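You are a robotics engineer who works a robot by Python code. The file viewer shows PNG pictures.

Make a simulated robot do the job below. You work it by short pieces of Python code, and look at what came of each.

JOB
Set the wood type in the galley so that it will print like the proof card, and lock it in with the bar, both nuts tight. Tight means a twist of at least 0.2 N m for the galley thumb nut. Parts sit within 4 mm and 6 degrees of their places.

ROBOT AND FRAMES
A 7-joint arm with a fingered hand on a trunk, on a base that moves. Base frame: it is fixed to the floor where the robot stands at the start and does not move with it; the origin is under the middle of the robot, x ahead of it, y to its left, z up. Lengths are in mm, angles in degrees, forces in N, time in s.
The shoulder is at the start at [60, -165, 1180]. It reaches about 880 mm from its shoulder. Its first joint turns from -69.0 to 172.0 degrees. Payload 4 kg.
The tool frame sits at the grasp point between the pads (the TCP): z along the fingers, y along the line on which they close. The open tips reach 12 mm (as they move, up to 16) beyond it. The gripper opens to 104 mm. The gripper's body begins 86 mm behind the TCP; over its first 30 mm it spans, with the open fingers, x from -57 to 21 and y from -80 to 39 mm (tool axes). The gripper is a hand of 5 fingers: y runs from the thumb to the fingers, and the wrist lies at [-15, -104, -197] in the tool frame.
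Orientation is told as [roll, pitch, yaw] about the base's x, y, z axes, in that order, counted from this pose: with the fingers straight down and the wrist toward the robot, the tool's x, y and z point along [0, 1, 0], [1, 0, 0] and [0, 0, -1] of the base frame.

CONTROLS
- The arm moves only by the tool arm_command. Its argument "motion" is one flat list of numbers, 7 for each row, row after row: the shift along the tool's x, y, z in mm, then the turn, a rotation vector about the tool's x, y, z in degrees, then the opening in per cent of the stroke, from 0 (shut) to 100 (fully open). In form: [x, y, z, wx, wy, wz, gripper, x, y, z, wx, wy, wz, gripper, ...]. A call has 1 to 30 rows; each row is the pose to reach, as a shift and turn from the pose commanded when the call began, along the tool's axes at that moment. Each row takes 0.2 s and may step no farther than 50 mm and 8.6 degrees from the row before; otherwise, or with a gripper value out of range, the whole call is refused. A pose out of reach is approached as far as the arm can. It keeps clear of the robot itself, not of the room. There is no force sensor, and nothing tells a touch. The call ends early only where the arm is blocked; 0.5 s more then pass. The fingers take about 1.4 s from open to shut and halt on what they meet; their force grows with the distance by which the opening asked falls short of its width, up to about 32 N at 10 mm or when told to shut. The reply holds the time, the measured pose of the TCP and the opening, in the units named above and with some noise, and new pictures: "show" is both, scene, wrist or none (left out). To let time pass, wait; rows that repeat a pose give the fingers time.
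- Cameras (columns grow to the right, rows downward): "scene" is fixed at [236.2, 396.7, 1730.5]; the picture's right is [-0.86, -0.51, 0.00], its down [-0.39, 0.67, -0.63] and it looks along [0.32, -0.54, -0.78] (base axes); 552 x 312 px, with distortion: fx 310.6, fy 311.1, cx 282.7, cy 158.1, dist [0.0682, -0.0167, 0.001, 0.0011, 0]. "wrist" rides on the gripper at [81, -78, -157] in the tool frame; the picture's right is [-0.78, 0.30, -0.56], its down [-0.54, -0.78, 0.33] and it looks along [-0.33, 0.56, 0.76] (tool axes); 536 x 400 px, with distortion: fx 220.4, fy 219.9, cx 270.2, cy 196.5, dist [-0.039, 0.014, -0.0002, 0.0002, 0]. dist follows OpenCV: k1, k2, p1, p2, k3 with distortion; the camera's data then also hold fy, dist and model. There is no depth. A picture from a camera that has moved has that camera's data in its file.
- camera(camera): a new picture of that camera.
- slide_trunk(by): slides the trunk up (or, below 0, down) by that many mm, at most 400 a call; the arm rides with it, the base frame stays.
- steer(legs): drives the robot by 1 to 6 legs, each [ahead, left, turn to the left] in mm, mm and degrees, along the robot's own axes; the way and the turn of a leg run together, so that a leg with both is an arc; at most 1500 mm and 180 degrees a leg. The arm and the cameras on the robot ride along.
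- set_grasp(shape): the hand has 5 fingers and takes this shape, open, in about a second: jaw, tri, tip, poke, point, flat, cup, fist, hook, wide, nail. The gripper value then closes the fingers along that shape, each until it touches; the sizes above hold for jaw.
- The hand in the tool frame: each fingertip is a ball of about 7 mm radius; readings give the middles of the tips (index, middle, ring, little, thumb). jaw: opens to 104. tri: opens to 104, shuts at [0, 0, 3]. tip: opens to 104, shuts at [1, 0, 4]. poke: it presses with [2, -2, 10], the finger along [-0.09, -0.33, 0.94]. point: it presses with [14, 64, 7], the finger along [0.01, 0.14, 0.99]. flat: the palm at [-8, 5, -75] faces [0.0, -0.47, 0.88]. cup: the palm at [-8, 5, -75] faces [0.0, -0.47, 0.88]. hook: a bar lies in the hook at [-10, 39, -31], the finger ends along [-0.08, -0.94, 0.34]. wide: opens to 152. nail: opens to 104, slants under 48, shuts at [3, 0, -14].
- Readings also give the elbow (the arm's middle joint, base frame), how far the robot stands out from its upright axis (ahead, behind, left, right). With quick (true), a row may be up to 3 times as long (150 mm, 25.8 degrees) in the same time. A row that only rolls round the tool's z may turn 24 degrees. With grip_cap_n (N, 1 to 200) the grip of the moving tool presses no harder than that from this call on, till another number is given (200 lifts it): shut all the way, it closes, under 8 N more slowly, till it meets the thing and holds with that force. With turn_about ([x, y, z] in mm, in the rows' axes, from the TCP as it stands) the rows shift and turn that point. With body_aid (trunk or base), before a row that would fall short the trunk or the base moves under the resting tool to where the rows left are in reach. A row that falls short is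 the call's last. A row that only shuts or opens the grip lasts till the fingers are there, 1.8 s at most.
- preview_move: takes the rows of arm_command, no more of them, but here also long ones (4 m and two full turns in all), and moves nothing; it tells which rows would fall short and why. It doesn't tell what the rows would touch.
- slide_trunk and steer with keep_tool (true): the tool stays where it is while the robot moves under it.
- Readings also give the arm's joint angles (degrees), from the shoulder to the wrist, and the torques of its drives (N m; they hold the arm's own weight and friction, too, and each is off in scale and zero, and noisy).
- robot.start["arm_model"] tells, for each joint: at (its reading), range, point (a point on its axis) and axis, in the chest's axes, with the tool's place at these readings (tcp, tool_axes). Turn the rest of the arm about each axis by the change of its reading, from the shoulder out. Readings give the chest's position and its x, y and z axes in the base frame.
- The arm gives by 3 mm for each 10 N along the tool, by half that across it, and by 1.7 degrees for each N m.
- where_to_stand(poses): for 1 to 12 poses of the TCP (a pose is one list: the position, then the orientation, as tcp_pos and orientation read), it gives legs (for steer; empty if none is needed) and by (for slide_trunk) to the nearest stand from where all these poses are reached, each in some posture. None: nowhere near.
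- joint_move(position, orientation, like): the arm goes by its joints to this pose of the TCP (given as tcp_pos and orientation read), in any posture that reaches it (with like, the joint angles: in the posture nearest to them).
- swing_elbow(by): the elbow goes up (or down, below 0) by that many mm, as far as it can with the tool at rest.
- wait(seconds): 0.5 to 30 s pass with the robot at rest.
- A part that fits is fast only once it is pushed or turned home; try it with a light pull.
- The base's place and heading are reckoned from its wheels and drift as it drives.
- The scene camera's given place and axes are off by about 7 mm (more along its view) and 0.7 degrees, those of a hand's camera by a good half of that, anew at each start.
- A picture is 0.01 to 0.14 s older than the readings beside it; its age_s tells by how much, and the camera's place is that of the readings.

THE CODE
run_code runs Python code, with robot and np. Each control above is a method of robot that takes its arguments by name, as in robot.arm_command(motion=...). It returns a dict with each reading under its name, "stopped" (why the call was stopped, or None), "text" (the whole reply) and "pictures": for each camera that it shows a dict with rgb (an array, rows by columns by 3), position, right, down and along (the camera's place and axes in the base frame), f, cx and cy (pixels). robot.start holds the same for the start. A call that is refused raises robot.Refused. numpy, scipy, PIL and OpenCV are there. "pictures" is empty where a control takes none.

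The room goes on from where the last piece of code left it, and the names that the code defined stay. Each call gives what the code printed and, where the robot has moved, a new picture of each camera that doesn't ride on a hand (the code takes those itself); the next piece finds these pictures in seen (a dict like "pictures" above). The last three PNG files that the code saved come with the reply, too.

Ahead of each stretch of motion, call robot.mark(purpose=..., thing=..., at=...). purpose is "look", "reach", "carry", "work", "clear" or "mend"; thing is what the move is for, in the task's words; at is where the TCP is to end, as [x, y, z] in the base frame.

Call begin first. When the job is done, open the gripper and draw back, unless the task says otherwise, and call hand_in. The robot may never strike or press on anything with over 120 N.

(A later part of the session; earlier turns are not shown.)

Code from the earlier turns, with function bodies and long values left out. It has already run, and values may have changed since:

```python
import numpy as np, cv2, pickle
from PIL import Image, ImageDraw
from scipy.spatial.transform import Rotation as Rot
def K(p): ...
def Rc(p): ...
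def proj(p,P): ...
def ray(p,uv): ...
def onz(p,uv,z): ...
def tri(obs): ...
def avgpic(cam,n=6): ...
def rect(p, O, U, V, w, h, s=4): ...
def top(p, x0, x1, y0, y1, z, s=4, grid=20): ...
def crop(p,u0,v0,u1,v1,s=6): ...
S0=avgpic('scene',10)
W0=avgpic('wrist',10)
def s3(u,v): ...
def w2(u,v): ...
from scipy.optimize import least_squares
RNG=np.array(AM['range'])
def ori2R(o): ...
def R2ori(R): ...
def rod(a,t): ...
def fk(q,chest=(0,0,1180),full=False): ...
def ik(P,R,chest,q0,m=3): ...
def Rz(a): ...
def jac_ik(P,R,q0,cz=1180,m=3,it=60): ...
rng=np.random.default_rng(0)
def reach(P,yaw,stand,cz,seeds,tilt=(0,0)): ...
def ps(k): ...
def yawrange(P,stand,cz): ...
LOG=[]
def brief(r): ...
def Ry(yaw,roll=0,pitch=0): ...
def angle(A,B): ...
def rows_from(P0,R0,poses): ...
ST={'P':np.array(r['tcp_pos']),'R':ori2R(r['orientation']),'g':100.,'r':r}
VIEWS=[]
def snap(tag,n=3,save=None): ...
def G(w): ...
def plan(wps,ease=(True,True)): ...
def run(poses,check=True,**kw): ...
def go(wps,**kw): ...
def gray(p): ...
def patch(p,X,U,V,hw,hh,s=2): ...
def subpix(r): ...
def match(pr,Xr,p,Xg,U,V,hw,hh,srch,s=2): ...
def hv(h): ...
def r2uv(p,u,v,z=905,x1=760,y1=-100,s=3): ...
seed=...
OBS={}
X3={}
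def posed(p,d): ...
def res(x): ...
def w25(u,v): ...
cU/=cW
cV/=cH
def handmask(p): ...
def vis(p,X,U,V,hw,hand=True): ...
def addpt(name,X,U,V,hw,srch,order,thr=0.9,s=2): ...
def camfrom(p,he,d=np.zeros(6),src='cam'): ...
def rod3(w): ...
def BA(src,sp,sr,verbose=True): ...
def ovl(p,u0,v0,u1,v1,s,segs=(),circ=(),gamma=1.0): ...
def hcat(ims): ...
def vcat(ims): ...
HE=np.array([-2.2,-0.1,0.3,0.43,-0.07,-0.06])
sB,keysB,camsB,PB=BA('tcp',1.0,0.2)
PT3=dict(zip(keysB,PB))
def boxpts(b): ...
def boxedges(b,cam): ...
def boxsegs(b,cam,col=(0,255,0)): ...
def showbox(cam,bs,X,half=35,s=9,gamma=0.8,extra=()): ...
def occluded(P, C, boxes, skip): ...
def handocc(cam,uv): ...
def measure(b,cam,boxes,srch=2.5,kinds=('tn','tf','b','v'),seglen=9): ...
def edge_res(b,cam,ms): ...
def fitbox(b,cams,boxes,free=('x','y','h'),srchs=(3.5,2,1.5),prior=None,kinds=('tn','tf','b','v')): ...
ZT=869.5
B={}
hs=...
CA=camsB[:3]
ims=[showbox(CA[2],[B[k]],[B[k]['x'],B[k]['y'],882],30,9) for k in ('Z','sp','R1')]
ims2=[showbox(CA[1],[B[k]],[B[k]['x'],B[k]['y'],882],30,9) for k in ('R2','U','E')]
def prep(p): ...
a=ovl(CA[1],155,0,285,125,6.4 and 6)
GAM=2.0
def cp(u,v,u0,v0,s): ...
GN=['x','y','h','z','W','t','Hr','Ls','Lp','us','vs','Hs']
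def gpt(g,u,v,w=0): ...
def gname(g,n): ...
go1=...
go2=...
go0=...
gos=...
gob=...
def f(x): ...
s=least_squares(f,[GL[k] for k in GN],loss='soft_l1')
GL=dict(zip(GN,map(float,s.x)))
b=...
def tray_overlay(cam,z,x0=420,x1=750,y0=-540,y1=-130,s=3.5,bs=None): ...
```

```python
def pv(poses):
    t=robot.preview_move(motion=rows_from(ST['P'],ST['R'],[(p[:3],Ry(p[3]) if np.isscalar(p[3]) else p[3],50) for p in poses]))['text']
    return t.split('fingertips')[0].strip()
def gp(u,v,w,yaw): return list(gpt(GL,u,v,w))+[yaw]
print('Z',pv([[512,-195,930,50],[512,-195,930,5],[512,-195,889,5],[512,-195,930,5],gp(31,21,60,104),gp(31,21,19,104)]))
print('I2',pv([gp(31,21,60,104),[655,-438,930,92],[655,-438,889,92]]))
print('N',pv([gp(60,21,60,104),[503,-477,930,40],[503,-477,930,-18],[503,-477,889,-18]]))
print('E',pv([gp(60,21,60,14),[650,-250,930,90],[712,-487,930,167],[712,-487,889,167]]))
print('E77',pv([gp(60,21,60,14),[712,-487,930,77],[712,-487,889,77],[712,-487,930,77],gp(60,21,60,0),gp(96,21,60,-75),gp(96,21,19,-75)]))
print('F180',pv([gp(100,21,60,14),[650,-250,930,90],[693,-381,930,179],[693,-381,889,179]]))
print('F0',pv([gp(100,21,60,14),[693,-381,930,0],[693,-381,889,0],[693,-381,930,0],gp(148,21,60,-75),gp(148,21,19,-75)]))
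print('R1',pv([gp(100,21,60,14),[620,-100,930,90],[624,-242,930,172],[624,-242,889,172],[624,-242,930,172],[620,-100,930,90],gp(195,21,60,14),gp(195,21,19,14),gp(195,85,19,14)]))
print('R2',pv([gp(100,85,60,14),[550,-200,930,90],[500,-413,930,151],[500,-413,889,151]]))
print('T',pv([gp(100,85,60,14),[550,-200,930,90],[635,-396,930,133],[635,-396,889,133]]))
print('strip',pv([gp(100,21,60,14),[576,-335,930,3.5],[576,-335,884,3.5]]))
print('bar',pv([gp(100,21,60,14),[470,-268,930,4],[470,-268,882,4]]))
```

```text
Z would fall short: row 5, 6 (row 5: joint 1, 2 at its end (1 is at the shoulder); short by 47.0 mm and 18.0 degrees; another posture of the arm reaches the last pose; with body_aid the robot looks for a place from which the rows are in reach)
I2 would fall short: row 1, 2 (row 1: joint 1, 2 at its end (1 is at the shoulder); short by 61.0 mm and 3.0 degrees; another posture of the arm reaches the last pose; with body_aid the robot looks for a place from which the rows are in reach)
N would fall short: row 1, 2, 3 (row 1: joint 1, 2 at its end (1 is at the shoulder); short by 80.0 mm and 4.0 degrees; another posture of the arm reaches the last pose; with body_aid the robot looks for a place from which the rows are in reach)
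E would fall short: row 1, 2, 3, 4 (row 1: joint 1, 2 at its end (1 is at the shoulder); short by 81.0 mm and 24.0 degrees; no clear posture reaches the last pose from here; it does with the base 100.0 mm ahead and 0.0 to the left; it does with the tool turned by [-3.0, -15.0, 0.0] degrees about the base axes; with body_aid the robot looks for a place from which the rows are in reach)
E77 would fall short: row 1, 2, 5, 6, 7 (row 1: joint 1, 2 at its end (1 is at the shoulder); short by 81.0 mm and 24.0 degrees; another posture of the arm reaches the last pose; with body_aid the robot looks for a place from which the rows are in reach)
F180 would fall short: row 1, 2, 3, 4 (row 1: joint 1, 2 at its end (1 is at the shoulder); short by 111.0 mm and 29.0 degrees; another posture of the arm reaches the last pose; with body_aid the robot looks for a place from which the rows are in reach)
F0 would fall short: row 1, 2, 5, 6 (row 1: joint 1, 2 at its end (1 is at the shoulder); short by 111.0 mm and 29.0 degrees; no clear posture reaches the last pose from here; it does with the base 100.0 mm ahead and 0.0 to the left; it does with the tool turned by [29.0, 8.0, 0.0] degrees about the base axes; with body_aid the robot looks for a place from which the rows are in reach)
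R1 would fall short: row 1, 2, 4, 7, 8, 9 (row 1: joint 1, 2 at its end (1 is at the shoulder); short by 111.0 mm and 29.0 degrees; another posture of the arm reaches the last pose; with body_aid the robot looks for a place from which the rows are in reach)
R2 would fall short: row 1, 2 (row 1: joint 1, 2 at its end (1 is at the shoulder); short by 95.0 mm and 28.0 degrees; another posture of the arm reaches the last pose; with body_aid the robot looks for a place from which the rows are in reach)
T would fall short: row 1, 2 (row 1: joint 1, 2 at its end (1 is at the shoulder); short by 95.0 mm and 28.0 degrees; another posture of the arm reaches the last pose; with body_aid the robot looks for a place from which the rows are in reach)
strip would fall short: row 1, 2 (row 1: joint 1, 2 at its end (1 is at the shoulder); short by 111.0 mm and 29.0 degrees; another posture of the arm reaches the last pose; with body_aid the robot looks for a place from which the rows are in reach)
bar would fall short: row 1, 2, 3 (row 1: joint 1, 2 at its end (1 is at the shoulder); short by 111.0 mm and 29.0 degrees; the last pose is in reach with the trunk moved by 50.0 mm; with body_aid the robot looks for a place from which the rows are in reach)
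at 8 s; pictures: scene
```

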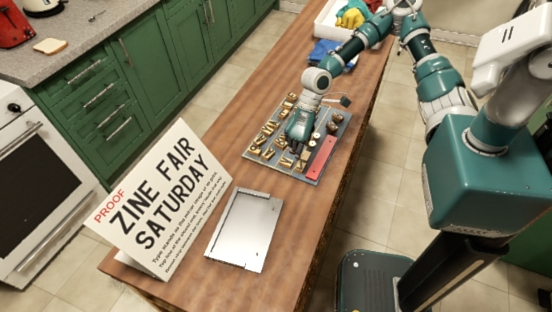

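```python
STAND=(55.8,-189.4,22.0)
def tolocal(P,R):
    rr=ST['r']; C=np.array(rr['chest axes']).T; c=np.array(rr['chest position'])
    return C.T@(np.array(P,float)-c),C.T@R
def sols(P,R,dz=0,n=60,m=3):
    Pl,Rl=tolocal(P,R); out=[]
    for i in range(n):
        q0=rng.uniform(RNG[:,0],RNG[:,1]); q0[1]=rng.uniform(-10,88); q0[5]=rng.uniform(-110,-20); q0[0]=rng.uniform(-20,120)
        q,e=jac_ik(Pl,Rl,q0,cz=dz,m=m,it=80)
        if e<0.5: out.append(np.r_[q,fk(q,np.array([0,0,dz]),True)[2][3][2]+ST['r']['chest position'][2]])
    return np.array(out)
np.set_printoptions(suppress=True,linewidth=200)
def showsols(name,p,dz=0,m=3):
    s=sols(p[:3],Ry(p[3]) if np.isscalar(p[3]) else p[3],dz,m=m)
    if len(s)==0: print(name,'none'); return
    s=s[(s[:,1]<90)&(s[:,5]<0)]
    if len(s)==0: print(name,'none in branch'); return
    s=s[np.argsort(s[:,7])]
    print(name,len(s)); print(s[np.unique(np.linspace(0,len(s)-1,4).astype(int))].round(0))
for name,p in {'now':[512,-194,960,93],'Z5':[512,-195,889,5],'g104':gp(31,21,19,104),'gL':gp(195,21,19,14),'gR':gp(13,85,19,14),'N':[503,-477,889,-18],'F180':[693,-381,889,179],'R1':[624,-242,889,172],'R2':[500,-413,889,151],'E':[712,-487,889,167],'E77':[712,-487,889,77],'gE-75':gp(96,21,19,-75),'gF-75':gp(148,21,19,-75)}.items():
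    showsols(name,p)
```

```text
now 27
[[  23.   31.    3.  121.   75. -112.  -32.  921.]
 [  25.   52.  -11.  121.   87.  -90.  -28.  996.]
 [  86.   76.  -89.  122.  106.  -55.  -32. 1173.]
 [ 133.  -18.  144.  122.  -94.  -74. -155. 1389.]]
Z5 28
[[   5.    3.   -3.  139.  -10. -108.   14.  843.]
 [   6.  -20.    8.  139.  -23. -101.   -9.  862.]
 [  41.   60.  -57.  139.   29.  -95.   82. 1047.]
 [ 100.   60. -123.  139.   37.  -79.  108. 1201.]]
g104 27
[[  44.    1.  -10.   76.   44. -103.  -58.  948.]
 [  44.  -16.   14.   76.   17. -112.  -74.  959.]
 [  58.   24.  -51.   76.   81.  -77.  -45. 1023.]
 [ 106.   22. -136.   76.  161.  -36.  -73. 1253.]]
gL 32
[[  43.  -20.  -32.   72.  -17.  -91.   42.  958.]
 [  43.  -20.  -32.   72.  -17.  -91.   42.  958.]
 [  55.   -7.  -55.   72.    8.  -92.   61.  996.]
 [ 112.  -18. -144.   72.   91.  -44.  102. 1286.]]
gR 34
[[  18.  -19.  -13.  112.  -27.  -97.   10.  881.]
 [  29.    7.  -33.  112.   -2. -105.   39.  892.]
 [  58.   30.  -69.  112.   28.  -96.   76. 1023.]
 [ 109.   21. -130.  112.   53.  -62.  114. 1274.]]
N 28
[[   0.    7.   52.  137.   11. -106.   -4.  844.]
 [  41.  -13.   77.  137.  -18. -103.  -54.  930.]
 [ -62.   55.   52.  137.   37.  -73.   61. 1083.]
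 [ 155.   39.  135.  137.   -7.  -38.  169. 1406.]]
F180 34
[[  85.    6.  102.   42. -112. -112.  153. 1149.]
 [  86.    6.  105.   42. -114. -111.  154. 1153.]
 [  86.   46. -103.   42.  112. -112. -161. 1157.]
 [  95.   11.  130.   42. -138. -103.  160. 1196.]]
R1 34
[[  69.   46.  -69.   69.  105. -112. -123. 1096.]
 [  77.   47.  -85.   69.  113. -106. -126. 1128.]
 [  92.  -18.  111.   69. -111. -107.  161. 1183.]
 [ 105.   -9.  137.   69. -132.  -93.  169. 1251.]]
R2 32
[[   3.   69.   -0.  101.  104. -112. -110. 1060.]
 [  82.  -10.   97.  101. -105. -111.  136. 1130.]
 [  63.   86.  -77.  101.  119.  -93. -118. 1166.]
 [ 125.   17.  143.  101. -151.  -68.  168. 1350.]]
E none
E77 35
[[  39.   41.   29.   57.   48. -112.  -85.  997.]
 [  43.   71.  -37.   57.  110.  -80.  -79. 1101.]
 [  72.   76.  -83.   57.  130.  -72.  -85. 1151.]
 [ 111.   37.  144.   57. -119.  -76. -132. 1259.]]
gE-75 32
[[  83.  -13.  -99.   38.   71. -112.  146. 1139.]
 [  86.  -13. -105.   38.   79. -109.  146. 1150.]
 [  87.  -13. -108.   38.   82. -108.  146. 1154.]
 [  95.  -18. -134.   38.  110.  -98.  145. 1194.]]
gF-75 none
at 8 s; pictures: none, as the robot has not moved
```

```python
def Rroll(yaw,a): return Ry(yaw)@rod3([a,0,0])   # a>0: ?
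print('tool y for +10',Rroll(0,10)[:,1].round(2))
for name,p in {'E-103':[712,-487,889,-103],'E-103up':[712,-487,935,-103],'F180up':[693,-381,930,179],'g104E':gp(96,21,19,104),'g104F':gp(148,21,19,104),'g104Fr':gp(148,21,28,Rroll(104,18)),'g104Fr-':gp(148,21,28,Rroll(104,-18)),'Z5':[512,-195,945,5]}.items():
    showsols(name,p)
def jpath(q0,q1,n=11):
    rr=ST['r']; C=np.array(rr['chest axes']).T; c=np.array(rr['chest position'])
    for t in np.linspace(0,1,n):
        p,R,pts,_=fk(q0+(q1-q0)*t,np.zeros(3),True); print((C@p+c).round(0),R2ori(C@R).round(0),(C@pts[3]+c).round(0))
qc=np.array(ST['r']['joint angles'])
q1,e=jac_ik(*tolocal([512,-195,950],Ry(5)),np.array([70,70,-90,139,35,-88,95.]),cz=0); print(q1.round(0),e)
jpath(qc,q1)
```

```text
tool y for +10 [ 0.98  0.   -0.17]
E-103 32
[[  44.   15.   28.   73.  -51. -112.   73.  958.]
 [  58.   -0.   56.   73.  -82.  -92.   64. 1008.]
 [  69.   62.  -74.   73.   55. -110.  131. 1123.]
 [ 103.    1.  128.   73. -161.  -50.   90. 1242.]]
E-103up 29
[[  50.   12.   32.   74.  -60. -112.   65.  981.]
 [  59.    2.   50.   74.  -80.  -98.   60. 1017.]
 [  85.   64.  -90.   74.   62. -110.  132. 1165.]
 [ 117.   56. -144.   74.   88.  -92.  137. 1258.]]
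F180up 32
[[  92.    6.  108.   45. -121. -112.  153. 1186.]
 [  95.   46. -117.   45.  121. -112. -161. 1195.]
 [  98.   45. -123.   45.  126. -110. -162. 1204.]
 [ 102.   12.  135.   45. -147. -103.  161. 1234.]]
g104E 34
[[  46.   -8.   -8.   70.   35. -100.  -58.  960.]
 [  54.   10.  -39.   70.   65.  -84.  -45.  994.]
 [  65.   19.  -63.   70.   85.  -69.  -41. 1050.]
 [  96.   19. -119.   70.  138.  -40.  -55. 1206.]]
g104F 33
[[  49.  -12.  -13.   64.   35.  -95.  -56.  976.]
 [  48.  -20.    1.   64.   21.  -99.  -63.  980.]
 [  66.   11.  -62.   64.   81.  -69.  -40. 1050.]
 [ 100.    7. -129.   64.  155.  -37.  -61. 1227.]]
g104Fr 26
[[  56.  -20.  -11.   53.   15. -102.  -55. 1018.]
 [  68.   -2.  -54.   53.   61.  -87.  -38. 1062.]
 [  79.    3.  -80.   53.   86.  -75.  -34. 1118.]
 [ 106.   -8. -144.   53.  160.  -49.  -53. 1257.]]
g104Fr- 32
[[  43.   -7.   -9.   69.   51.  -88.  -60.  948.]
 [  56.   14.  -49.   69.   87.  -63.  -51. 1002.]
 [  76.   22.  -89.   69.  124.  -41.  -58. 1103.]
 [ 104.    9. -144.   69. -148.  -34. -109. 1245.]]
Z5 none
[ 76.  65. -82. 141.  46. -93.  91.] 1.7740481801960337
[ 510. -188.  962.] [-0.  0. 93.] [ 398. -562. 1269.]
[ 508. -239.  957.] [ 3.  6. 82.] [ 369. -588. 1265.]
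[ 500. -275.  950.] [ 6. 11. 71.] [ 344. -608. 1250.]
[ 489. -296.  939.] [ 8. 15. 61.] [ 328. -622. 1227.]
[ 479. -303.  927.] [ 9. 18. 52.] [ 320. -628. 1199.]
[ 473. -296.  917.] [ 9. 20. 43.] [ 323. -628. 1170.]
[ 471. -281.  910.] [ 7. 21. 34.] [ 335. -620. 1145.]
[ 474. -260.  908.] [ 5. 20. 26.] [ 356. -605. 1128.]
[ 483. -237.  914.] [ 2. 16. 19.] [ 381. -586. 1120.]
[ 496. -214.  927.] [ 0. 10. 11.] [ 409. -563. 1125.]
[ 513. -194.  950.] [-0.  0.  5.] [ 436. -538. 1142.]
at 8 s; pictures: none, as the robot has not moved
```

```python
def margin(p,dz):
    Pl,Rl=tolocal(p[:3],Ry(p[3]) if np.isscalar(p[3]) else p[3]); best=-9
    for m in (0,3,6,10,15):
        ok=False
        for q0 in ([70,60,-80,100,60,-90,0],[80,45,-90,60,110,-100,-130],[80,55,-90,70,60,-100,130],[60,15,-60,70,20,-90,60]):
            q,e=jac_ik(Pl,Rl,np.array(q0,float),cz=dz,m=m,it=100)
            if e<.5 and q[1]<88: ok=True;break
        if not ok: break
        best=m
    return best
KP={'Z5':[512,-195,930,5],'gL':gp(195,21,19,14),'gL2':gp(195,85,19,14),'g104F':gp(148,21,28,Rroll(104,18)),'N':[503,-477,930,-18],'F180':[693,-381,889,179],'R1':[624,-242,889,172],'T':[635,-396,889,133],'U':[595,-471,889,92],'S':[646,-481,889,60],'E-103':[712,-487,889,-103],'E167':[712,-487,889,167],'bar':[470,-268,915,4],'strip':[576,-335,920,3.5],'nut':[525,-301,920,20]}
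print('   ',list(KP))
for dz in (0,30,60,90,120,150): print(dz,[margin(p,dz) for p in KP.values()])
```

```text
['Z5', 'gL', 'gL2', 'g104F', 'N', 'F180', 'R1', 'T', 'U', 'S', 'E-103', 'E167', 'bar', 'strip', 'nut']
0 [3, 15, 15, 15, -9, 6, 15, 15, -9, -9, 15, -9, -9, -9, -9]
30 [3, 15, 15, 15, -9, 6, 15, 15, -9, -9, 15, -9, -9, -9, -9]
60 [6, 15, 15, 15, -9, 6, 15, 15, 15, -9, 15, -9, -9, 15, -9]
90 [6, 15, 15, 15, -9, 3, 15, 15, 15, 15, 15, -9, 0, 15, 10]
120 [10, 15, 15, 15, -9, -9, 15, 15, 15, 15, 15, -9, 3, 15, 10]
150 [15, 15, 15, 15, -9, -9, 15, 15, 15, 15, 15, -9, 6, 15, 15]
at 8 s; pictures: none, as the robot has not moved
```

```python
rr=ST['r']; C=np.array(rr['chest axes']).T; c=np.array(rr['chest position'])+[0,0,70]
s=sols([512,-198,965],Ry(5),dz=70,n=120); s=s[(s[:,1]<88)&(s[:,5]<0)&(s[:,2]<10)]; s=s[np.argsort(s[:,0])]
for q1 in s[::3]:
    pts=np.array([C@fk(qc+(q1[:7]-qc)*t,np.zeros(3))[0]+c for t in np.linspace(0,1,15)])
    lin=np.linspace(pts[0],pts[-1],15)
    print(q1.round(0),'dev',np.linalg.norm(pts-lin,axis=1).max().round(0),'minz',pts[:,2].min().round(0))
```

```text
[   6.   -1.   -0.  139.  -12. -109.   10.  913.] dev 157.0 minz 920.0
[   6.   -0.   -1.  139.  -11. -109.   11.  913.] dev 156.0 minz 919.0
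[   6.  -10.    4.  139.  -18. -106.    0.  918.] dev 159.0 minz 922.0
[   6.    9.   -5.  139.   -5. -110.   21.  917.] dev 154.0 minz 919.0
[   7.  -18.    7.  139.  -22. -103.   -8.  929.] dev 162.0 minz 927.0
[   7.  -19.    8.  139.  -23. -103.   -9.  931.] dev 162.0 minz 928.0
[   7.  -19.    8.  139.  -23. -103.   -9.  932.] dev 162.0 minz 928.0
[   7.  -19.    8.  139.  -23. -103.  -10.  932.] dev 163.0 minz 928.0
[   7.  -20.    8.  139.  -23. -103.  -10.  932.] dev 163.0 minz 928.0
[   7.  -20.    8.  139.  -23. -103.  -10.  933.] dev 163.0 minz 928.0
[   7.  -20.    8.  139.  -23. -103.  -10.  933.] dev 163.0 minz 928.0
[   7.  -20.    8.  139.  -23. -103.  -10.  933.] dev 163.0 minz 928.0
[  10.   31.  -17.  139.   10. -109.   46.  963.] dev 148.0 minz 923.0
[  13.   36.  -21.  139.   14. -108.   52.  982.] dev 147.0 minz 925.0
[  16.   43.  -26.  139.   18. -106.   59. 1009.] dev 145.0 minz 927.0
[  22.   49.  -33.  139.   23. -103.   67. 1042.] dev 143.0 minz 930.0
[  26.   53.  -39.  139.   25. -101.   72. 1066.] dev 141.0 minz 932.0
[  34.   58.  -49.  139.   28.  -98.   78. 1098.] dev 140.0 minz 934.0
[  45.   62.  -61.  139.   31.  -94.   84. 1133.] dev 138.0 minz 935.0
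[  51.   63.  -67.  139.   32.  -93.   87. 1148.] dev 137.0 minz 936.0
[  66.   65.  -84.  139.   34.  -89.   93. 1185.] dev 134.0 minz 935.0
[  79.   65.  -98.  139.   36.  -85.   98. 1216.] dev 130.0 minz 935.0
[  89.   63. -109.  139.   37.  -83.  102. 1241.] dev 125.0 minz 934.0
[ 100.   61. -122.  139.   38.  -79.  106. 1271.] dev 118.0 minz 933.0
at 8 s; pictures: none, as the robot has not moved
```

```python
def sync(rr):
    ST['r']=rr; LOG.append(rr); ST['P']=np.array(rr['tcp_pos']); ST['R']=ori2R(rr['orientation'])
robot.mark(purpose='reach',thing='wood type Z',at=[512,-197,970])
rr=robot.slide_trunk(by=70); sync(rr); print(brief(rr))
V=snap('up')
rr=robot.joint_move(position=[512,-197,970],orientation=[0,0,5.3],like=[40,60,-55,139,30,-96,81]); sync(rr); print(rr['text'])
ST['P']=np.array([512,-197,970.]); ST['R']=Ry(5.3)
V=snap('Z5',save='b.png')
for v in VIEWS: print((v['R'].T@(v['position']-v['tcp'])).round(1),(v['R'].T@v['along']).round(3))
```

```text
{'t': 9.0, 'tcp_pos': [511.2, -192.4, 1029.3], 'orientation': [0.0, 0.0, 92.8], 'gripper_width': 50.2, 'stopped': None}
t: 12.6
tcp_pos: [511.3, -196.1, 969.5]
orientation: [0.0, 0.3, 5.3]
gripper_width: 50.2
shape: tip
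fingertips: [[0.8, 31.7, 4.2], [-9.1, -3.8, -46.5], [-25.4, -6.8, -54.4], [-36.3, -8.3, -61.2], [-0.2, -33.7, 2.8]]
joint angles: [-62.6, 128.1, 39.7, 139.4, 40.7, -71.4, 116.4]
joint torques: [11.39, 1.61, 5.78, 1.44, -0.69, -0.24, -0.29]
elbow: [460.2, -489.6, 1335.5]
trunk travel left (down, up): [-745.0, 165.0]
robot x, y, heading: [55.8, -189.4, 22.0]
stands out: [475.0, 240.0, 240.0, 504.0]
chest position: [59.6, -194.8, 1248.5]
chest axes: [[0.9273, 0.3744, -0.002], [-0.3744, 0.9273, 0.0029], [0.0029, -0.0019, 1.0]]
[  81.3  -78.2 -157.6] [-0.335  0.556  0.761]
[  81.6  -79.4 -159.6] [-0.334  0.554  0.762]
[  80.5  -78.4 -157.7] [-0.333  0.558  0.76 ]
[  80.1  -80.4 -157.4] [-0.332  0.558  0.76 ]
[  81.2  -76.7 -158.5] [-0.335  0.557  0.76 ]
at 13 s; pictures: scene, b.png
```

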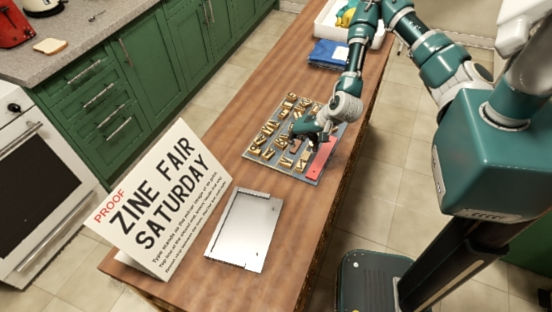

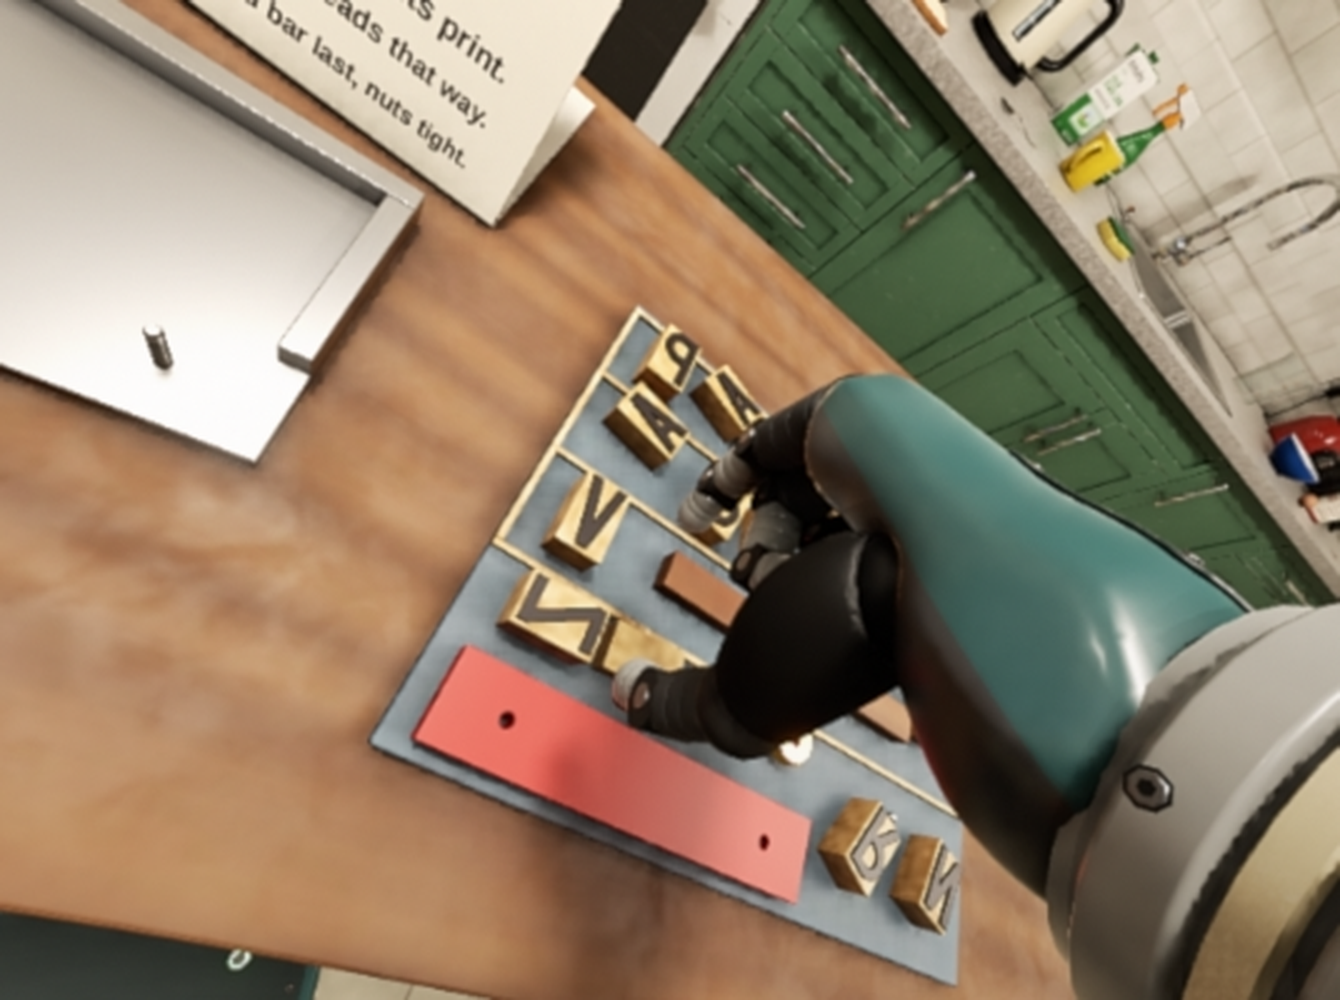

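```python
VV=VIEWS[:3]+[W0,S0]+VIEWS[3:5]
ISW=lambda i: i not in (3,4)
def addview(i,cam,refs,keys,thr=0.85,srch=6):
    n=0
    for k in keys:
        X=PT3[k]
        if k in seed: U,V=hv(seed[k][2]); hw,hh=18,(5.5 if k[0]=='I' else 10)
        elif k[0]=='c': U,V=cU,cV; hw=hh=16
        else: U,V=hv(0); hw=hh=7
        cs=np.array([X+a*U*hw+b*V*hh for a in(-1,0,1) for b in(-1,0,1)])
        if ((cs-cam['position'])@cam['along']).min()<40 or handocc(cam,proj(cam,cs)).any(): continue
        best=None
        for j in OBS[k]:
            if j==i or j>=len(refs) or j==4: continue
            d=ray(refs[j],OBS[k][j])[0]; nn=np.cross(U,V); Xr=refs[j]['position']+d*((X-refs[j]['position'])@nn)/(d@nn)
            uv,c=match(refs[j],Xr,cam,X,U,V,hw,hh,srch)
            if c>thr and (best is None or c>best[1]): best=(uv,c)
        if best: OBS[k][i]=best[0]; n+=1
    return n
for i in (5,6):
    print(addview(i,camfrom(VV[i],HE,src='tcp'),camsB,[k for k in keysB if k!='btn']))
X3.update(PT3)
def BA(src,sp,sr,extra=None):
    keys=[k for k in OBS if len(OBS[k])>=2]; n=len(VV)
    ob=[(j,i,uv) for j,k in enumerate(keys) for i,uv in OBS[k].items()]
    J=np.array([o[0] for o in ob]); I=np.array([o[1] for o in ob]); UV=np.array([o[2] for o in ob])
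    tops=[j for j,k in enumerate(keys) if k in seed]; w=np.array([ISW(i) for i in range(n)])
    def mk(x): return [camfrom(VV[i],x[:6],x[7+6*i:13+6*i],src) if ISW(i) else posed(VV[i],x[7+6*i:13+6*i]) for i in range(n)]
    def res(x):
        c=mk(x); P=x[7+6*n:].reshape(-1,3); e=np.zeros((len(ob),2))
        for i in range(n):
            if (I==i).any(): e[I==i]=proj(c[i],P[J[I==i]])-UV[I==i]
        d=x[7:7+6*n].reshape(n,6)
        return np.r_[e.ravel()/0.12,(P[tops,2]-x[6])/0.2,x[:3]/3,x[3:6]/0.4,(d[w,:3]/sp).ravel(),(d[w,3:]/sr).ravel(),(d[~w,:3]/10).ravel(),(d[~w,3:]/1.5).ravel()]
    x0=np.r_[HE,891,np.zeros(6*n),np.array([X3[k] for k in keys]).ravel()]
    s=least_squares(res,x0,loss='soft_l1',max_nfev=40,x_scale='jac')
    sd=np.sqrt(np.diag(np.linalg.inv(s.jac.T@s.jac)))
    print(src,sp,sr,'cost',round(s.cost,1),'he',s.x[:7].round(2),sd[:7].round(2)); print(s.x[7:7+6*n].reshape(n,6).round(2))
    return s,keys,mk(s.x),s.x[7+6*n:].reshape(-1,3)
_=BA('cam',0.6,0.1)
sB,keysB,camsB,PB=BA('tcp',0.6,0.1)
print(pv([[512,-197,930,5.3],[512,-197,889,5.3],[512,-197,960,5.3]]))
```

```text
38
10
cam 0.6 0.1 cost 90.9 he [ -2.29   0.13   0.26   0.39  -0.11  -0.09 893.94] [0.62 0.64 2.8  0.09 0.08 0.17 3.02]
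[[-0.17 -0.2  -0.01 -0.03  0.09  0.02]
 [ 0.23  0.28 -0.81  0.04 -0.04  0.04]
 [-0.24 -0.5   1.24 -0.01  0.03 -0.03]
 [ 0.76 -4.42  3.18 -0.22  0.58 -0.04]
 [ 2.15 -1.4   0.03  0.33  0.15 -0.07]
 [ 0.19  0.33  0.61  0.05  0.02 -0.09]
 [-0.02  0.05 -0.83 -0.04  0.02  0.05]]
tcp 0.6 0.1 cost 91.6 he [ -1.43  -0.25   0.06   0.36  -0.14  -0.42 893.09] [0.62 0.67 2.78 0.09 0.09 0.19 2.94]
[[ 0.   -0.11 -0.5  -0.08  0.07 -0.06]
 [-0.92 -0.28  0.25 -0.07  0.02 -0.  ]
 [-0.11  0.74  0.8   0.04  0.05  0.03]
 [ 0.17 -4.6   2.02 -0.23  0.55  0.28]
 [-2.67 -1.68 -1.35  0.32  0.13  0.25]
 [ 0.56 -0.17 -0.09  0.09  0.03  0.07]
 [ 0.22  0.08 -0.27 -0.03 -0.02 -0.01]]
every row is in reach
at 13 s; pictures: scene
```

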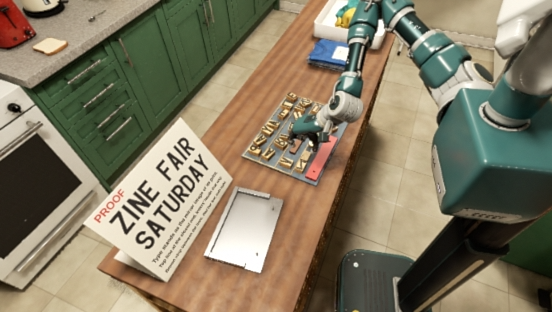

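```python
_camfrom=camfrom
def camfrom(p,he=None,d=np.zeros(6),src='avg'):
    if he is None: he=HE
    if src!='avg': return _camfrom(p,he,d,src)
    if 'avgP' not in p:
        a=_camfrom(p,np.zeros(6),src='cam'); p['avgP']=(a['Pt']+p['tcp'])/2
        p['avgR']=Rot.from_matrix([a['Rt'],p['R']]).mean().as_matrix()
    q=dict(p); q['tcp']=p['avgP']; q['R']=p['avgR']; q=_camfrom(q,he,d,'tcp'); q['tcp']=p['tcp']; q['R']=p['R']
    return q
sB,keysB,camsB,PB=BA('avg',0.5,0.08)
HE=sB.x[:6].copy(); dzfix=sB.x[6]-891.5; HE[2]+=dzfix; print('HE',HE.round(2))
camsB=[dict(c,position=c['position']-[0,0,dzfix]) for c in camsB]
PT3={k:X-[0,0,dzfix] for k,X in zip(keysB,PB)}
for c in camsB: c.pop('lin2',None)
CA=[camsB[i] for i in (0,1,2,5,6)]
for k,b in B.items():
    if k in hs: b.update(x=PT3[k][0],y=PT3[k][1],h=hs[k] if k=='F' else b['h'])
    b['z']=869.8
B['strip'].update(L=208,W=21.5,H=13.3); B['bar'].update(L=210,W=39.3,H=10.5)
for k,b in B.items():
    o=fitbox(b,CA,list(B.values()),srchs=(2,1.5),prior={'x':1,'y':1,'h':3}); print(k,{a:round(b[a],1) for a in 'xyh'},o)
b=B['Z']; U,V=hv(b['h']); Xg=np.array([b['x'],b['y'],0])-U*9.5
robot.mark(purpose='reach',thing='wood type Z',at=[Xg[0],Xg[1],889])
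rr=go([([Xg[0]+1,Xg[1],912],Ry(b['h']-90),G(33),30)]); print(rr['fingertips'])
V=snap('hovZ'); c=camfrom(V)
def tipsW(c): return [c['Pt']+c['Rt']@c['tips'][i] for i in (0,4)]
def showhand(c,bs,X=None,half=50,s=10,extra=(),gamma=.8):
    X=c['Pt']-[0,0,10] if X is None else X
    uv=proj(c,np.array(X,float)).astype(int); u0=int(np.clip(uv[0]-half,0,536-2*half)); v0=int(np.clip(uv[1]-half,0,400-2*half))
    return ovl(c,u0,v0,u0+2*half,v0+2*half,s,segs=sum([boxsegs(b,c) for b in bs],[])+list(extra),circ=[(t,6.8,(255,0,255)) for t in tipsW(c)],gamma=gamma)
showhand(c,[B['Z'],B['V'],B['sp']]).save('a.png'); print(np.round(tipsW(c),1))
```

```text
avg 0.5 0.08 cost 89.7 he [ -1.84  -0.05   0.14   0.38  -0.15  -0.29 893.7 ] [0.5  0.55 2.78 0.08 0.07 0.15 2.91]
[[-0.02 -0.12 -0.17 -0.05  0.06 -0.02]
 [-0.27 -0.02 -0.22 -0.01 -0.01  0.02]
 [-0.13  0.07  1.04  0.    0.04  0.  ]
 [ 0.52 -4.64  2.6  -0.24  0.54  0.16]
 [-0.88 -1.82 -0.88  0.32  0.12  0.14]
 [ 0.37  0.04  0.28  0.06  0.02 -0.01]
 [ 0.09  0.04 -0.45 -0.02 -0.    0.02]]
HE [-1.84 -0.05  2.34  0.38 -0.15 -0.29]
P {'x': 684.8, 'y': -169.0, 'h': 3.9} (70, 0.13, [0.26, 0.13, 0.55])
A1 {'x': 694.9, 'y': -216.3, 'h': 73.9} (103, 0.1, [0.12, 0.15, 0.5])
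Y {'x': 698.5, 'y': -271.7, 'h': -5.0} (54, 0.05, [0.15, 0.13, 0.55])
A2 {'x': 695.9, 'y': -312.6, 'h': 8.7} (32, 0.14, [0.6, 0.16, 0.6])
F {'x': 693.0, 'y': -380.0, 'h': 87.5} (16, 0.14, [0.34, 1.13, 1.94])
L {'x': 704.1, 'y': -427.4, 'h': 5.1} (33, 0.12, [0.35, 0.19, 0.85])
E {'x': 712.2, 'y': -485.5, 'h': 167.0} (36, 0.15, [0.32, 0.31, 1.05])
A3 {'x': 634.4, 'y': -178.9, 'h': 83.4} (89, 0.1, [0.12, 0.15, 0.56])
R1 {'x': 623.1, 'y': -241.5, 'h': 172.8} (107, 0.14, [0.14, 0.1, 0.48])
I1 {'x': 624.4, 'y': -277.4, 'h': 16.6} (67, 0.15, [0.2, 0.1, 0.4])
D {'x': 624.9, 'y': -334.2, 'h': 106.4} (43, 0.16, [0.32, 0.16, 0.88])
T {'x': 635.0, 'y': -394.7, 'h': 133.4} (29, 0.08, [0.39, 0.39, 1.05])
I2 {'x': 650.5, 'y': -437.2, 'h': 2.5} (35, 0.13, [0.41, 0.21, 0.86])
S {'x': 645.5, 'y': -479.8, 'h': 60.6} (41, 0.06, [0.2, 0.25, 0.84])
V {'x': 561.5, 'y': -177.9, 'h': 4.4} (123, 0.09, [0.1, 0.09, 0.34])
U {'x': 595.4, 'y': -470.1, 'h': 92.2} (52, 0.15, [0.16, 0.17, 0.64])
Z {'x': 510.8, 'y': -189.2, 'h': 95.5} (117, 0.16, [0.07, 0.11, 0.34])
R2 {'x': 500.4, 'y': -412.5, 'h': 151.3} (62, 0.12, [0.16, 0.17, 0.62])
N {'x': 503.1, 'y': -476.3, 'h': -18.1} (55, 0.15, [0.17, 0.14, 0.6])
sp {'x': 519.7, 'y': -239.5, 'h': 97.1} (77, 0.08, [0.11, 0.13, 0.55])
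strip {'x': 575.8, 'y': -333.8, 'h': 93.8} (196, 0.09, [0.07, 0.15, 0.06])
bar {'x': 469.4, 'y': -268.6, 'h': 94.3} (250, 0.04, [0.05, 0.16, 0.05])
t 13.6 tcp [511.3, -199.4, 911.7] [0.0, 0.3, 5.3] w 34.4 err [-1.4 -0.7 -0.3] rows 3
[[0.8, 21.0, 3.7], [-9.0, -4.4, -47.8], [-25.0, -6.8, -56.8], [-36.3, -8.3, -61.2], [0.4, -23.5, 2.5]]
[[ 532.8 -196.1  908.1]
 [ 488.5 -200.6  909.5]]
at 14 s; pictures: scene, a.png
```

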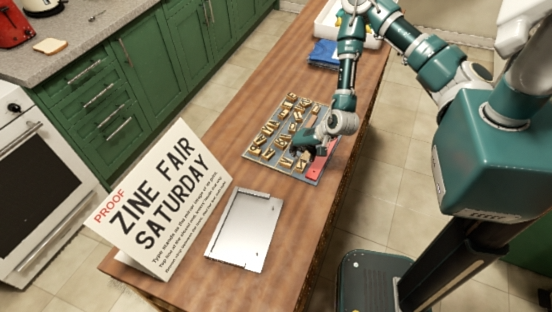

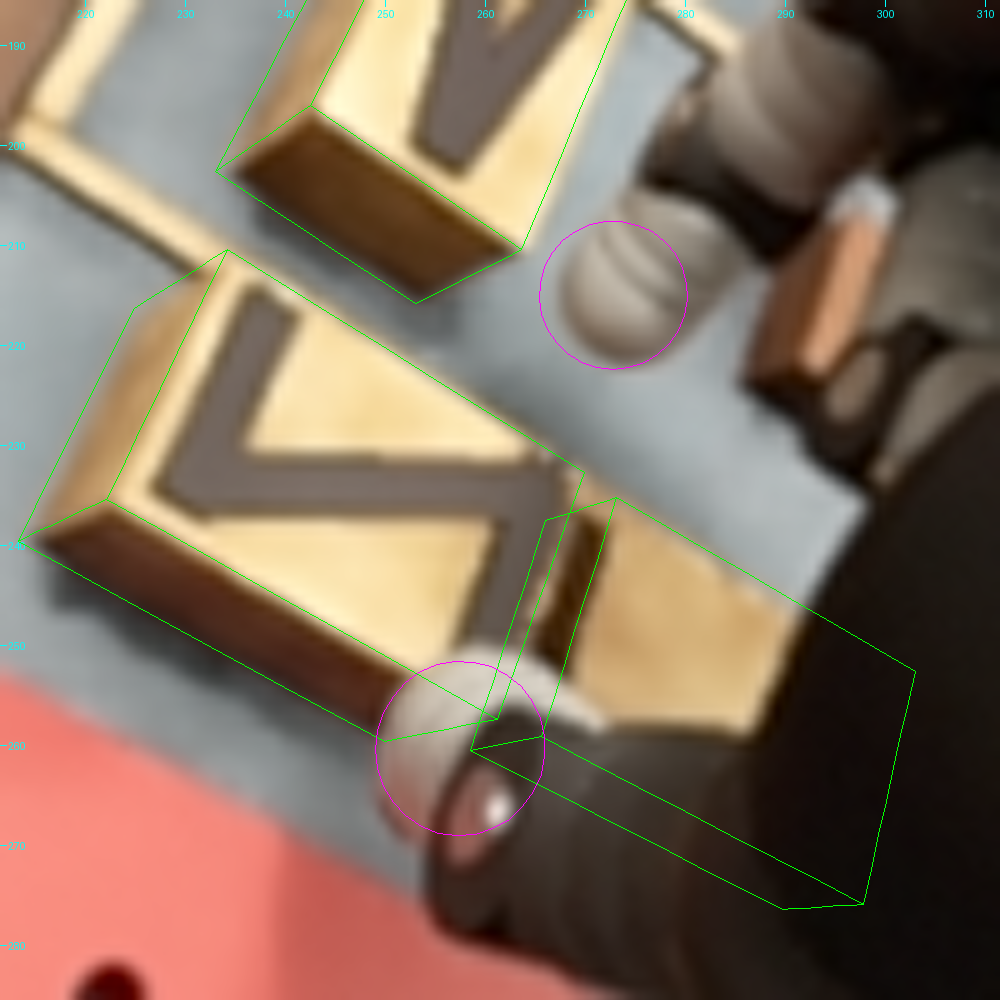

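```python
P=ST['P']+[1,-0.7,-23.5]; R=ST['R']
ps_=plan([(P,R,ST['g'],14)])+[(P,R,0)]
rr=run(ps_,grip_cap_n=10); print(rr['fingertips'])
V=snap('gripZ'); c1=camfrom(V); print(np.round(tipsW(c1),1))
robot.mark(purpose='carry',thing='wood type Z',at=list(gpt(GL,31,22,19)))
rr=go([(P+[0,0,75],R,0,35)]); print(rr['fingertips'])
V=snap('liftZ'); c2=camfrom(V)
bz=dict(B['Z']); bz['z']+=75
hcat([showhand(c1,[B['Z']],s=8),showhand(c2,[bz],s=8)]).save('a.png')
```

```text
t 15.8 tcp [511.8, -200.1, 889.7] [0.0, 0.3, 5.3] w 19.8 err [-1.9 -0.7  1.2] rows 3
[[-0.3, 17.3, 3.8], [-8.7, -3.1, -51.3], [-25.3, -7.1, -61.3], [-36.4, -7.7, -67.4], [0.2, -19.0, 3.4]]
[[ 529.7 -198.5  885.6]
 [ 493.5 -201.3  886.2]]
t 17.0 tcp [513.5, -201.0, 965.3] [0.1, 0.3, 5.3] w 19.8 err [-0.2 -1.6  1.8] rows 4
[[-0.3, 17.3, 3.8], [-7.7, -3.0, -57.5], [-24.5, -4.7, -65.1], [-37.3, -6.2, -70.4], [0.2, -19.0, 3.4]]
at 17 s; pictures: scene, a.png
```

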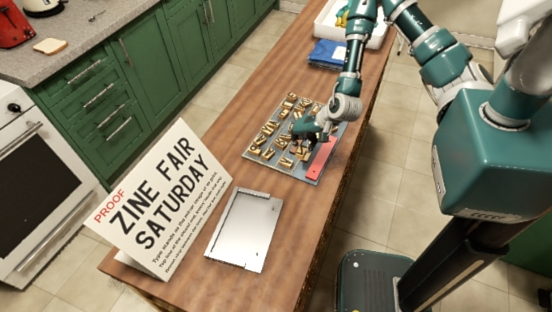

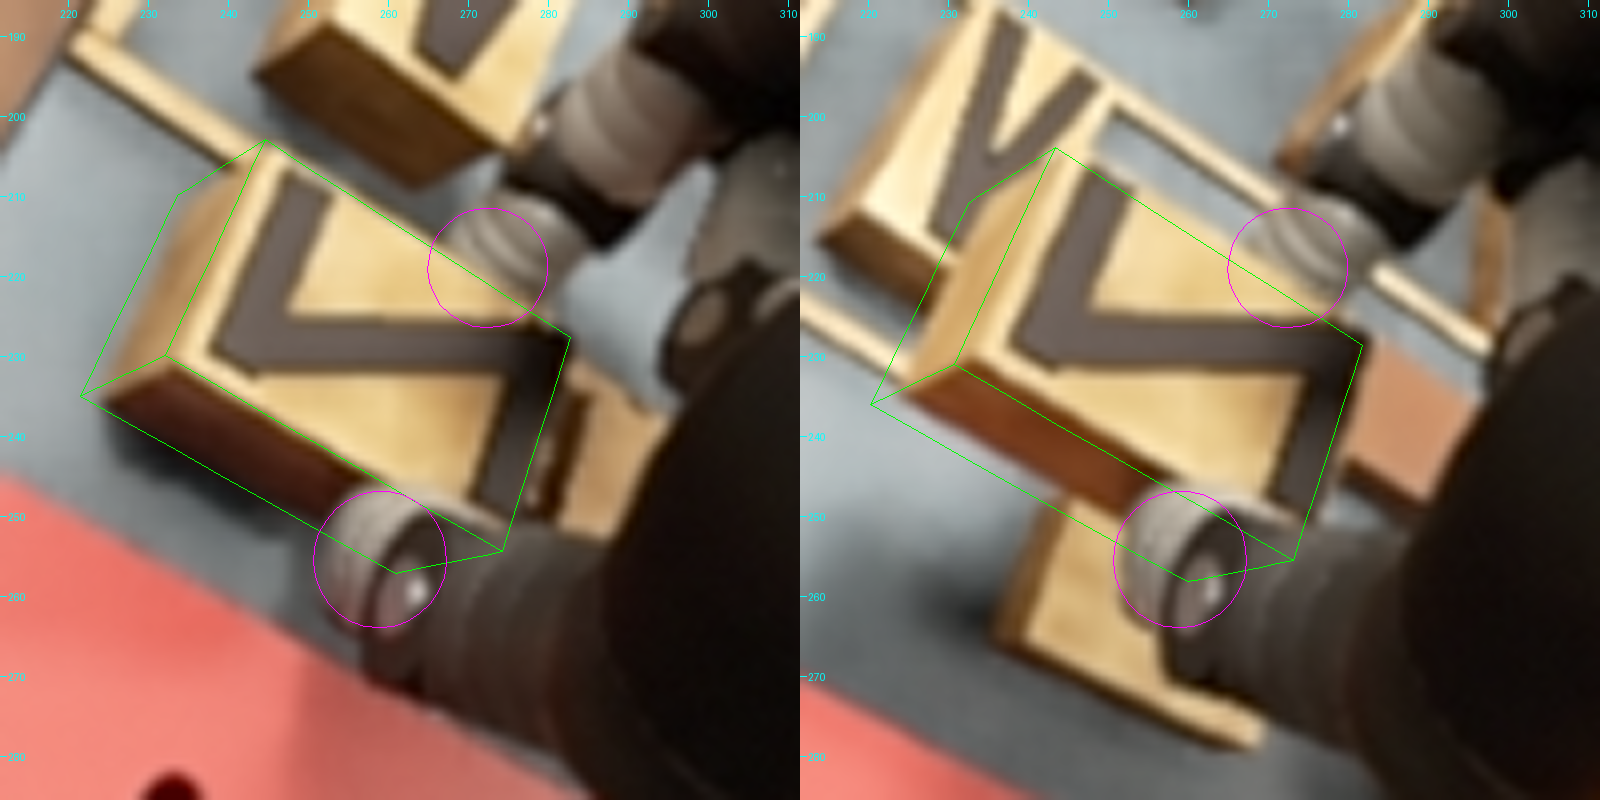

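```python
def boxR(b): return Rz(b['h'])@rod3([b.get('r',0),b.get('p',0),0])
def boxC(b): return np.array([b['x'],b['y'],b['z']+b['H']/2])
def boxpts(b):
    q=np.array([[a*b['L']/2,s_*b['W']/2,z*b['H']/2] for z in(-1,1) for a,s_ in((1,1),(1,-1),(-1,-1),(-1,1))])
    return boxC(b)+q@boxR(b).T
def setpose(b,Cn,R):
    b=dict(b); h=np.degrees(np.arctan2(R[1,0],R[0,0]))
    for i in range(4):
        w=np.degrees(Rot.from_matrix(Rz(h).T@R).as_rotvec()); h+=w[2]
    b.update(x=Cn[0],y=Cn[1],z=Cn[2]-b['H']/2,h=h,r=w[0],p=w[1]); return b
def inhand(b,c): return c['Rt'].T@(boxC(b)-c['Pt']),c['Rt'].T@boxR(b)
def fromhand(b,H,Pt,Rt): return setpose(b,Pt+Rt@H[0],Rt@H[1])
bz=dict(B['Z'],r=0,p=0); print(fitbox(bz,[c1],[B['sp'],B['V']],free=('x','y','z','h','r','p'),prior={'x':2,'y':2,'z':1,'h':3,'r':2,'p':2}),{a:round(bz[a],1) for a in 'xyzhrp'})
HZ=inhand(bz,c1); print(HZ[0].round(1))
bz=fromhand(bz,HZ,c2['Pt'],c2['Rt']); print(fitbox(bz,[c2],[],free=('x','y','z','h','r','p'),prior={'x':2,'y':2,'z':1,'h':3,'r':2,'p':2}),{a:round(bz[a],1) for a in 'xyzhrp'})
HZ=inhand(bz,c2); print(HZ[0].round(1))
showhand(c2,[bz],s=8).save('a.png')
qc=np.array(ST['r']['joint angles']); Pg=gpt(GL,31,14,0); Pg[2]=965
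s=sols(Pg,Ry(104.4),n=60); s=s[(s[:,1]<88)&(s[:,5]<0)&(s[:,2]<10)]; s=s[np.argsort(s[:,0])]
C=np.array(ST['r']['chest axes']).T; c=np.array(ST['r']['chest position'])
for q1 in s[::3]:
    pts=np.array([C@fk(qc+(q1[:7]-qc)*t,np.zeros(3))[0]+c for t in np.linspace(0,1,15)])
    lin=np.linspace(pts[0],pts[-1],15)
    print(q1.round(0),'dev',np.linalg.norm(pts-lin,axis=1).max().round(0),'minz',pts[:,2].min().round(0),'maxx',pts[:,0].max().round(0))
print(qc)
```

```text
(14, 0.04, [0.65, 0.28, 0.94, 0.79, 1.24, 0.62]) {'x': 511.2, 'y': -190.4, 'z': 869.9, 'h': 96.1, 'r': 0.7, 'p': 0.7}
[ 9.5 -0.4  9. ]
(18, 0.04, [0.45, 0.27, 0.96, 0.57, 0.62, 0.6]) {'x': 512.7, 'y': -190.6, 'z': 945.4, 'h': 95.5, 'r': 0.2, 'p': 0.8}
[ 9.6 -0.1  8.8]
[  46.  -10.    6.   74.   27. -110.  -69. 1029.] dev 451.0 minz 870.0 maxx 683.0
[  46.   -0.   -9.   74.   43. -103.  -59. 1026.] dev 417.0 minz 874.0 maxx 668.0
[  49.   10.  -23.   74.   58.  -95.  -52. 1041.] dev 391.0 minz 877.0 maxx 654.0
[  52.   16.  -35.   74.   69.  -88.  -49. 1061.] dev 375.0 minz 878.0 maxx 647.0
[  55.   19.  -40.   74.   73.  -84.  -48. 1073.] dev 368.0 minz 878.0 maxx 644.0
[  55.   19.  -41.   74.   74.  -84.  -47. 1075.] dev 367.0 minz 878.0 maxx 644.0
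[  58.   23.  -49.   74.   80.  -79.  -46. 1094.] dev 359.0 minz 878.0 maxx 639.0
[  67.   28.  -66.   74.   93.  -69.  -46. 1139.] dev 345.0 minz 876.0 maxx 629.0
[  83.   30.  -94.   74.  114.  -54.  -50. 1213.] dev 322.0 minz 868.0 maxx 620.0
[-53.5 137.8  26.1 139.   39.  -62.6 127. ]
at 17 s; pictures: a.png
```

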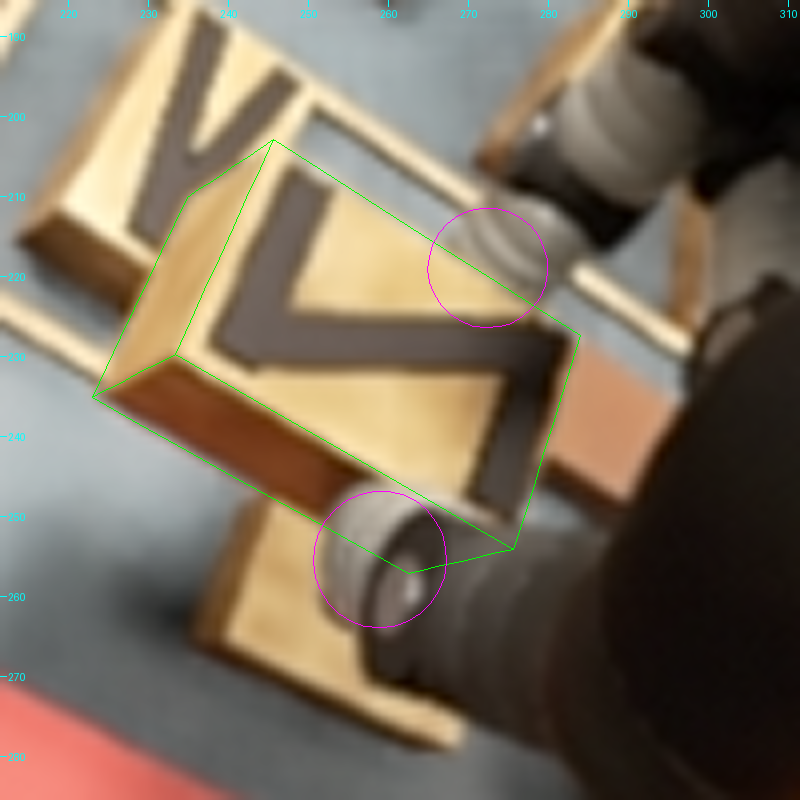

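```python
def pvp(poses):
    if len(poses)>30:
        idx=np.unique(np.linspace(0,len(poses)-1,30).round().astype(int)); poses=[poses[i] for i in idx]
    t=robot.preview_move(motion=rows_from(ST['P'],ST['R'],poses))['text']
    return t.split('fingertips')[0].strip()
Pg=gpt(GL,31,31,0); Pg[2]=940
for mid in ([513,-200,965,50],[490,-300,965,50],[480,-360,965,60],[480,-360,1040,60],[450,-400,1100,40],[470,-300,965,104],[450,-360,965,104],[513,-200,1100,60]):
    p_=plan([(mid[:3],Ry(mid[3]),0,45,40),(Pg,Ry(104),0,45)])
    print(mid,len(p_),pvp(p_)[:150])
```

```text
[513, -200, 965, 50] 15 would fall short: row 11, 12, 13, 14, 15 (row 11: joint 2 at its end (1 is at the shoulder); short by 30.0 mm and 7.0 degrees; another posture of the 
[490, -300, 965, 50] 15 would fall short: row 13, 14, 15 (row 13: joint 1, 2 at its end (1 is at the shoulder); short by 31.0 mm and 5.0 degrees; another posture of the arm r
[480, -360, 965, 60] 18 would fall short: row 16, 17, 18 (row 16: joint 1, 2 at its end (1 is at the shoulder); short by 37.0 mm and 4.0 degrees; another posture of the arm r
[480, -360, 1040, 60] 18 would fall short: row 16, 17, 18 (row 16: joint 1, 2 at its end (1 is at the shoulder); short by 29.0 mm and 3.0 degrees; another posture of the arm r
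[450, -400, 1100, 40] 18 would fall short: row 2, 3, 4, 5, 6, 7, 8, 16, 17, 18 (row 2: joint 4 at its end (1 is at the shoulder); short by 8.0 mm and 1.0 degrees; another post
[470, -300, 965, 104] 22 would fall short: row 20, 21, 22 (row 20: joint 1, 2 at its end (1 is at the shoulder); short by 46.0 mm and 0.0 degrees; another posture of the arm r
[450, -360, 965, 104] 23 would fall short: row 21, 22, 23 (row 21: joint 1, 2 at its end (1 is at the shoulder); short by 46.0 mm and 0.0 degrees; another posture of the arm r
[513, -200, 1100, 60] 15 would fall short: row 13, 14, 15 (row 13: joint 1, 2 at its end (1 is at the shoulder); short by 19.0 mm and 3.0 degrees; another posture of the arm r
at 17 s; pictures: scene
```

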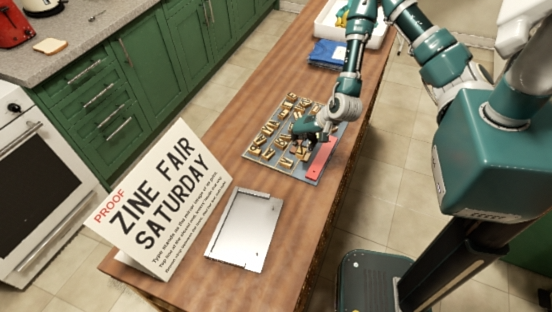

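```python
def nullwalk(P,R,q0,steps=200,sgn=-1):
    Pl,Rl=tolocal(P,R); q,e=jac_ik(Pl,Rl,q0,cz=0,m=1,it=200); out=[]; prev=None
    for i in range(steps):
        p,r,pts,axs=fk(q,np.zeros(3),True); out.append(np.r_[q,pts[3][2]])
        J=np.vstack([np.cross(axs,p-pts).T,200*axs.T]); n=np.linalg.svd(J)[2][-1]
        if prev is None:
            if (fk(q+n,np.zeros(3),True)[2][3][2]-pts[3][2])*sgn<0: n=-n
        elif n@prev<0: n=-n
        prev=n; qn=q+3*n
        if (qn<RNG[:,0]+1).any() or (qn>RNG[:,1]-1).any(): break
        q,e=jac_ik(Pl,Rl,qn,cz=0,m=0)
    return np.array(out)
for mid in ([505,-260,965,60],[495,-300,965,60],[490,-300,965,80],[480,-280,965,90],[490,-340,965,70]):
    w=nullwalk(mid[:3],Ry(mid[3]),np.array([-40,130,30,130,90,-50,20.]),90)
    print(mid,len(w)); print(w[np.linspace(0,len(w)-1,6).astype(int)].round(0))
```

```text
[505, -260, 965, 60] 43
[[ -29.   88.   12.  132.   73.  -41.    7.  -15.]
 [ -17.   77.    5.  132.   72.  -52.    2.  -75.]
 [ -12.   62.    8.  132.   69.  -68.   -5. -159.]
 [  -6.   44.   13.  132.   63.  -85.  -12. -240.]
 [  -1.   29.   18.  132.   57.  -99.  -20. -292.]
 [   5.   14.   24.  132.   47. -113.  -31. -324.]]
[495, -300, 965, 60] 40
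[[ -54.   76.   40.  132.   78.  -48.   -7.  -51.]
 [ -39.   70.   30.  132.   77.  -56.   -9.  -92.]
 [ -25.   58.   24.  132.   73.  -69.  -13. -161.]
 [ -15.   44.   24.  132.   69.  -84.  -18. -232.]
 [  -7.   31.   27.  132.   62.  -99.  -25. -287.]
 [   1.   17.   31.  132.   54. -113.  -33. -320.]]
[490, -300, 965, 80] 36
[[ -45.   79.   33.  126.   97.  -53.  -36.  -49.]
 [ -31.   72.   24.  126.   93.  -61.  -35.  -92.]
 [ -20.   61.   20.  126.   87.  -73.  -35. -155.]
 [ -12.   49.   21.  126.   82.  -87.  -37. -217.]
 [  -5.   36.   24.  126.   75. -101.  -40. -268.]
 [   2.   25.   28.  126.   68. -114.  -44. -303.]]
[480, -280, 965, 90] 34
[[ -31.   84.   18.  126.  103.  -52.  -44.  -34.]
 [ -20.   77.   11.  126.   98.  -60.  -43.  -76.]
 [ -13.   64.   12.  126.   92.  -74.  -41. -144.]
 [  -8.   53.   14.  126.   86.  -86.  -42. -200.]
 [  -3.   40.   18.  126.   80. -100.  -43. -255.]
 [   2.   28.   23.  126.   73. -113.  -47. -294.]]
[490, -340, 965, 70] 27
[[ -41.   63.   37.  127.   89.  -64.  -32. -115.]
 [ -32.   57.   34.  127.   86.  -73.  -33. -157.]
 [ -24.   50.   32.  127.   82.  -82.  -34. -200.]
 [ -16.   42.   32.  127.   78.  -92.  -35. -240.]
 [ -10.   34.   34.  127.   73. -101.  -38. -273.]
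 [  -3.   25.   37.  127.   67. -112.  -42. -303.]]
at 17 s; pictures: none, as the robot has not moved
```

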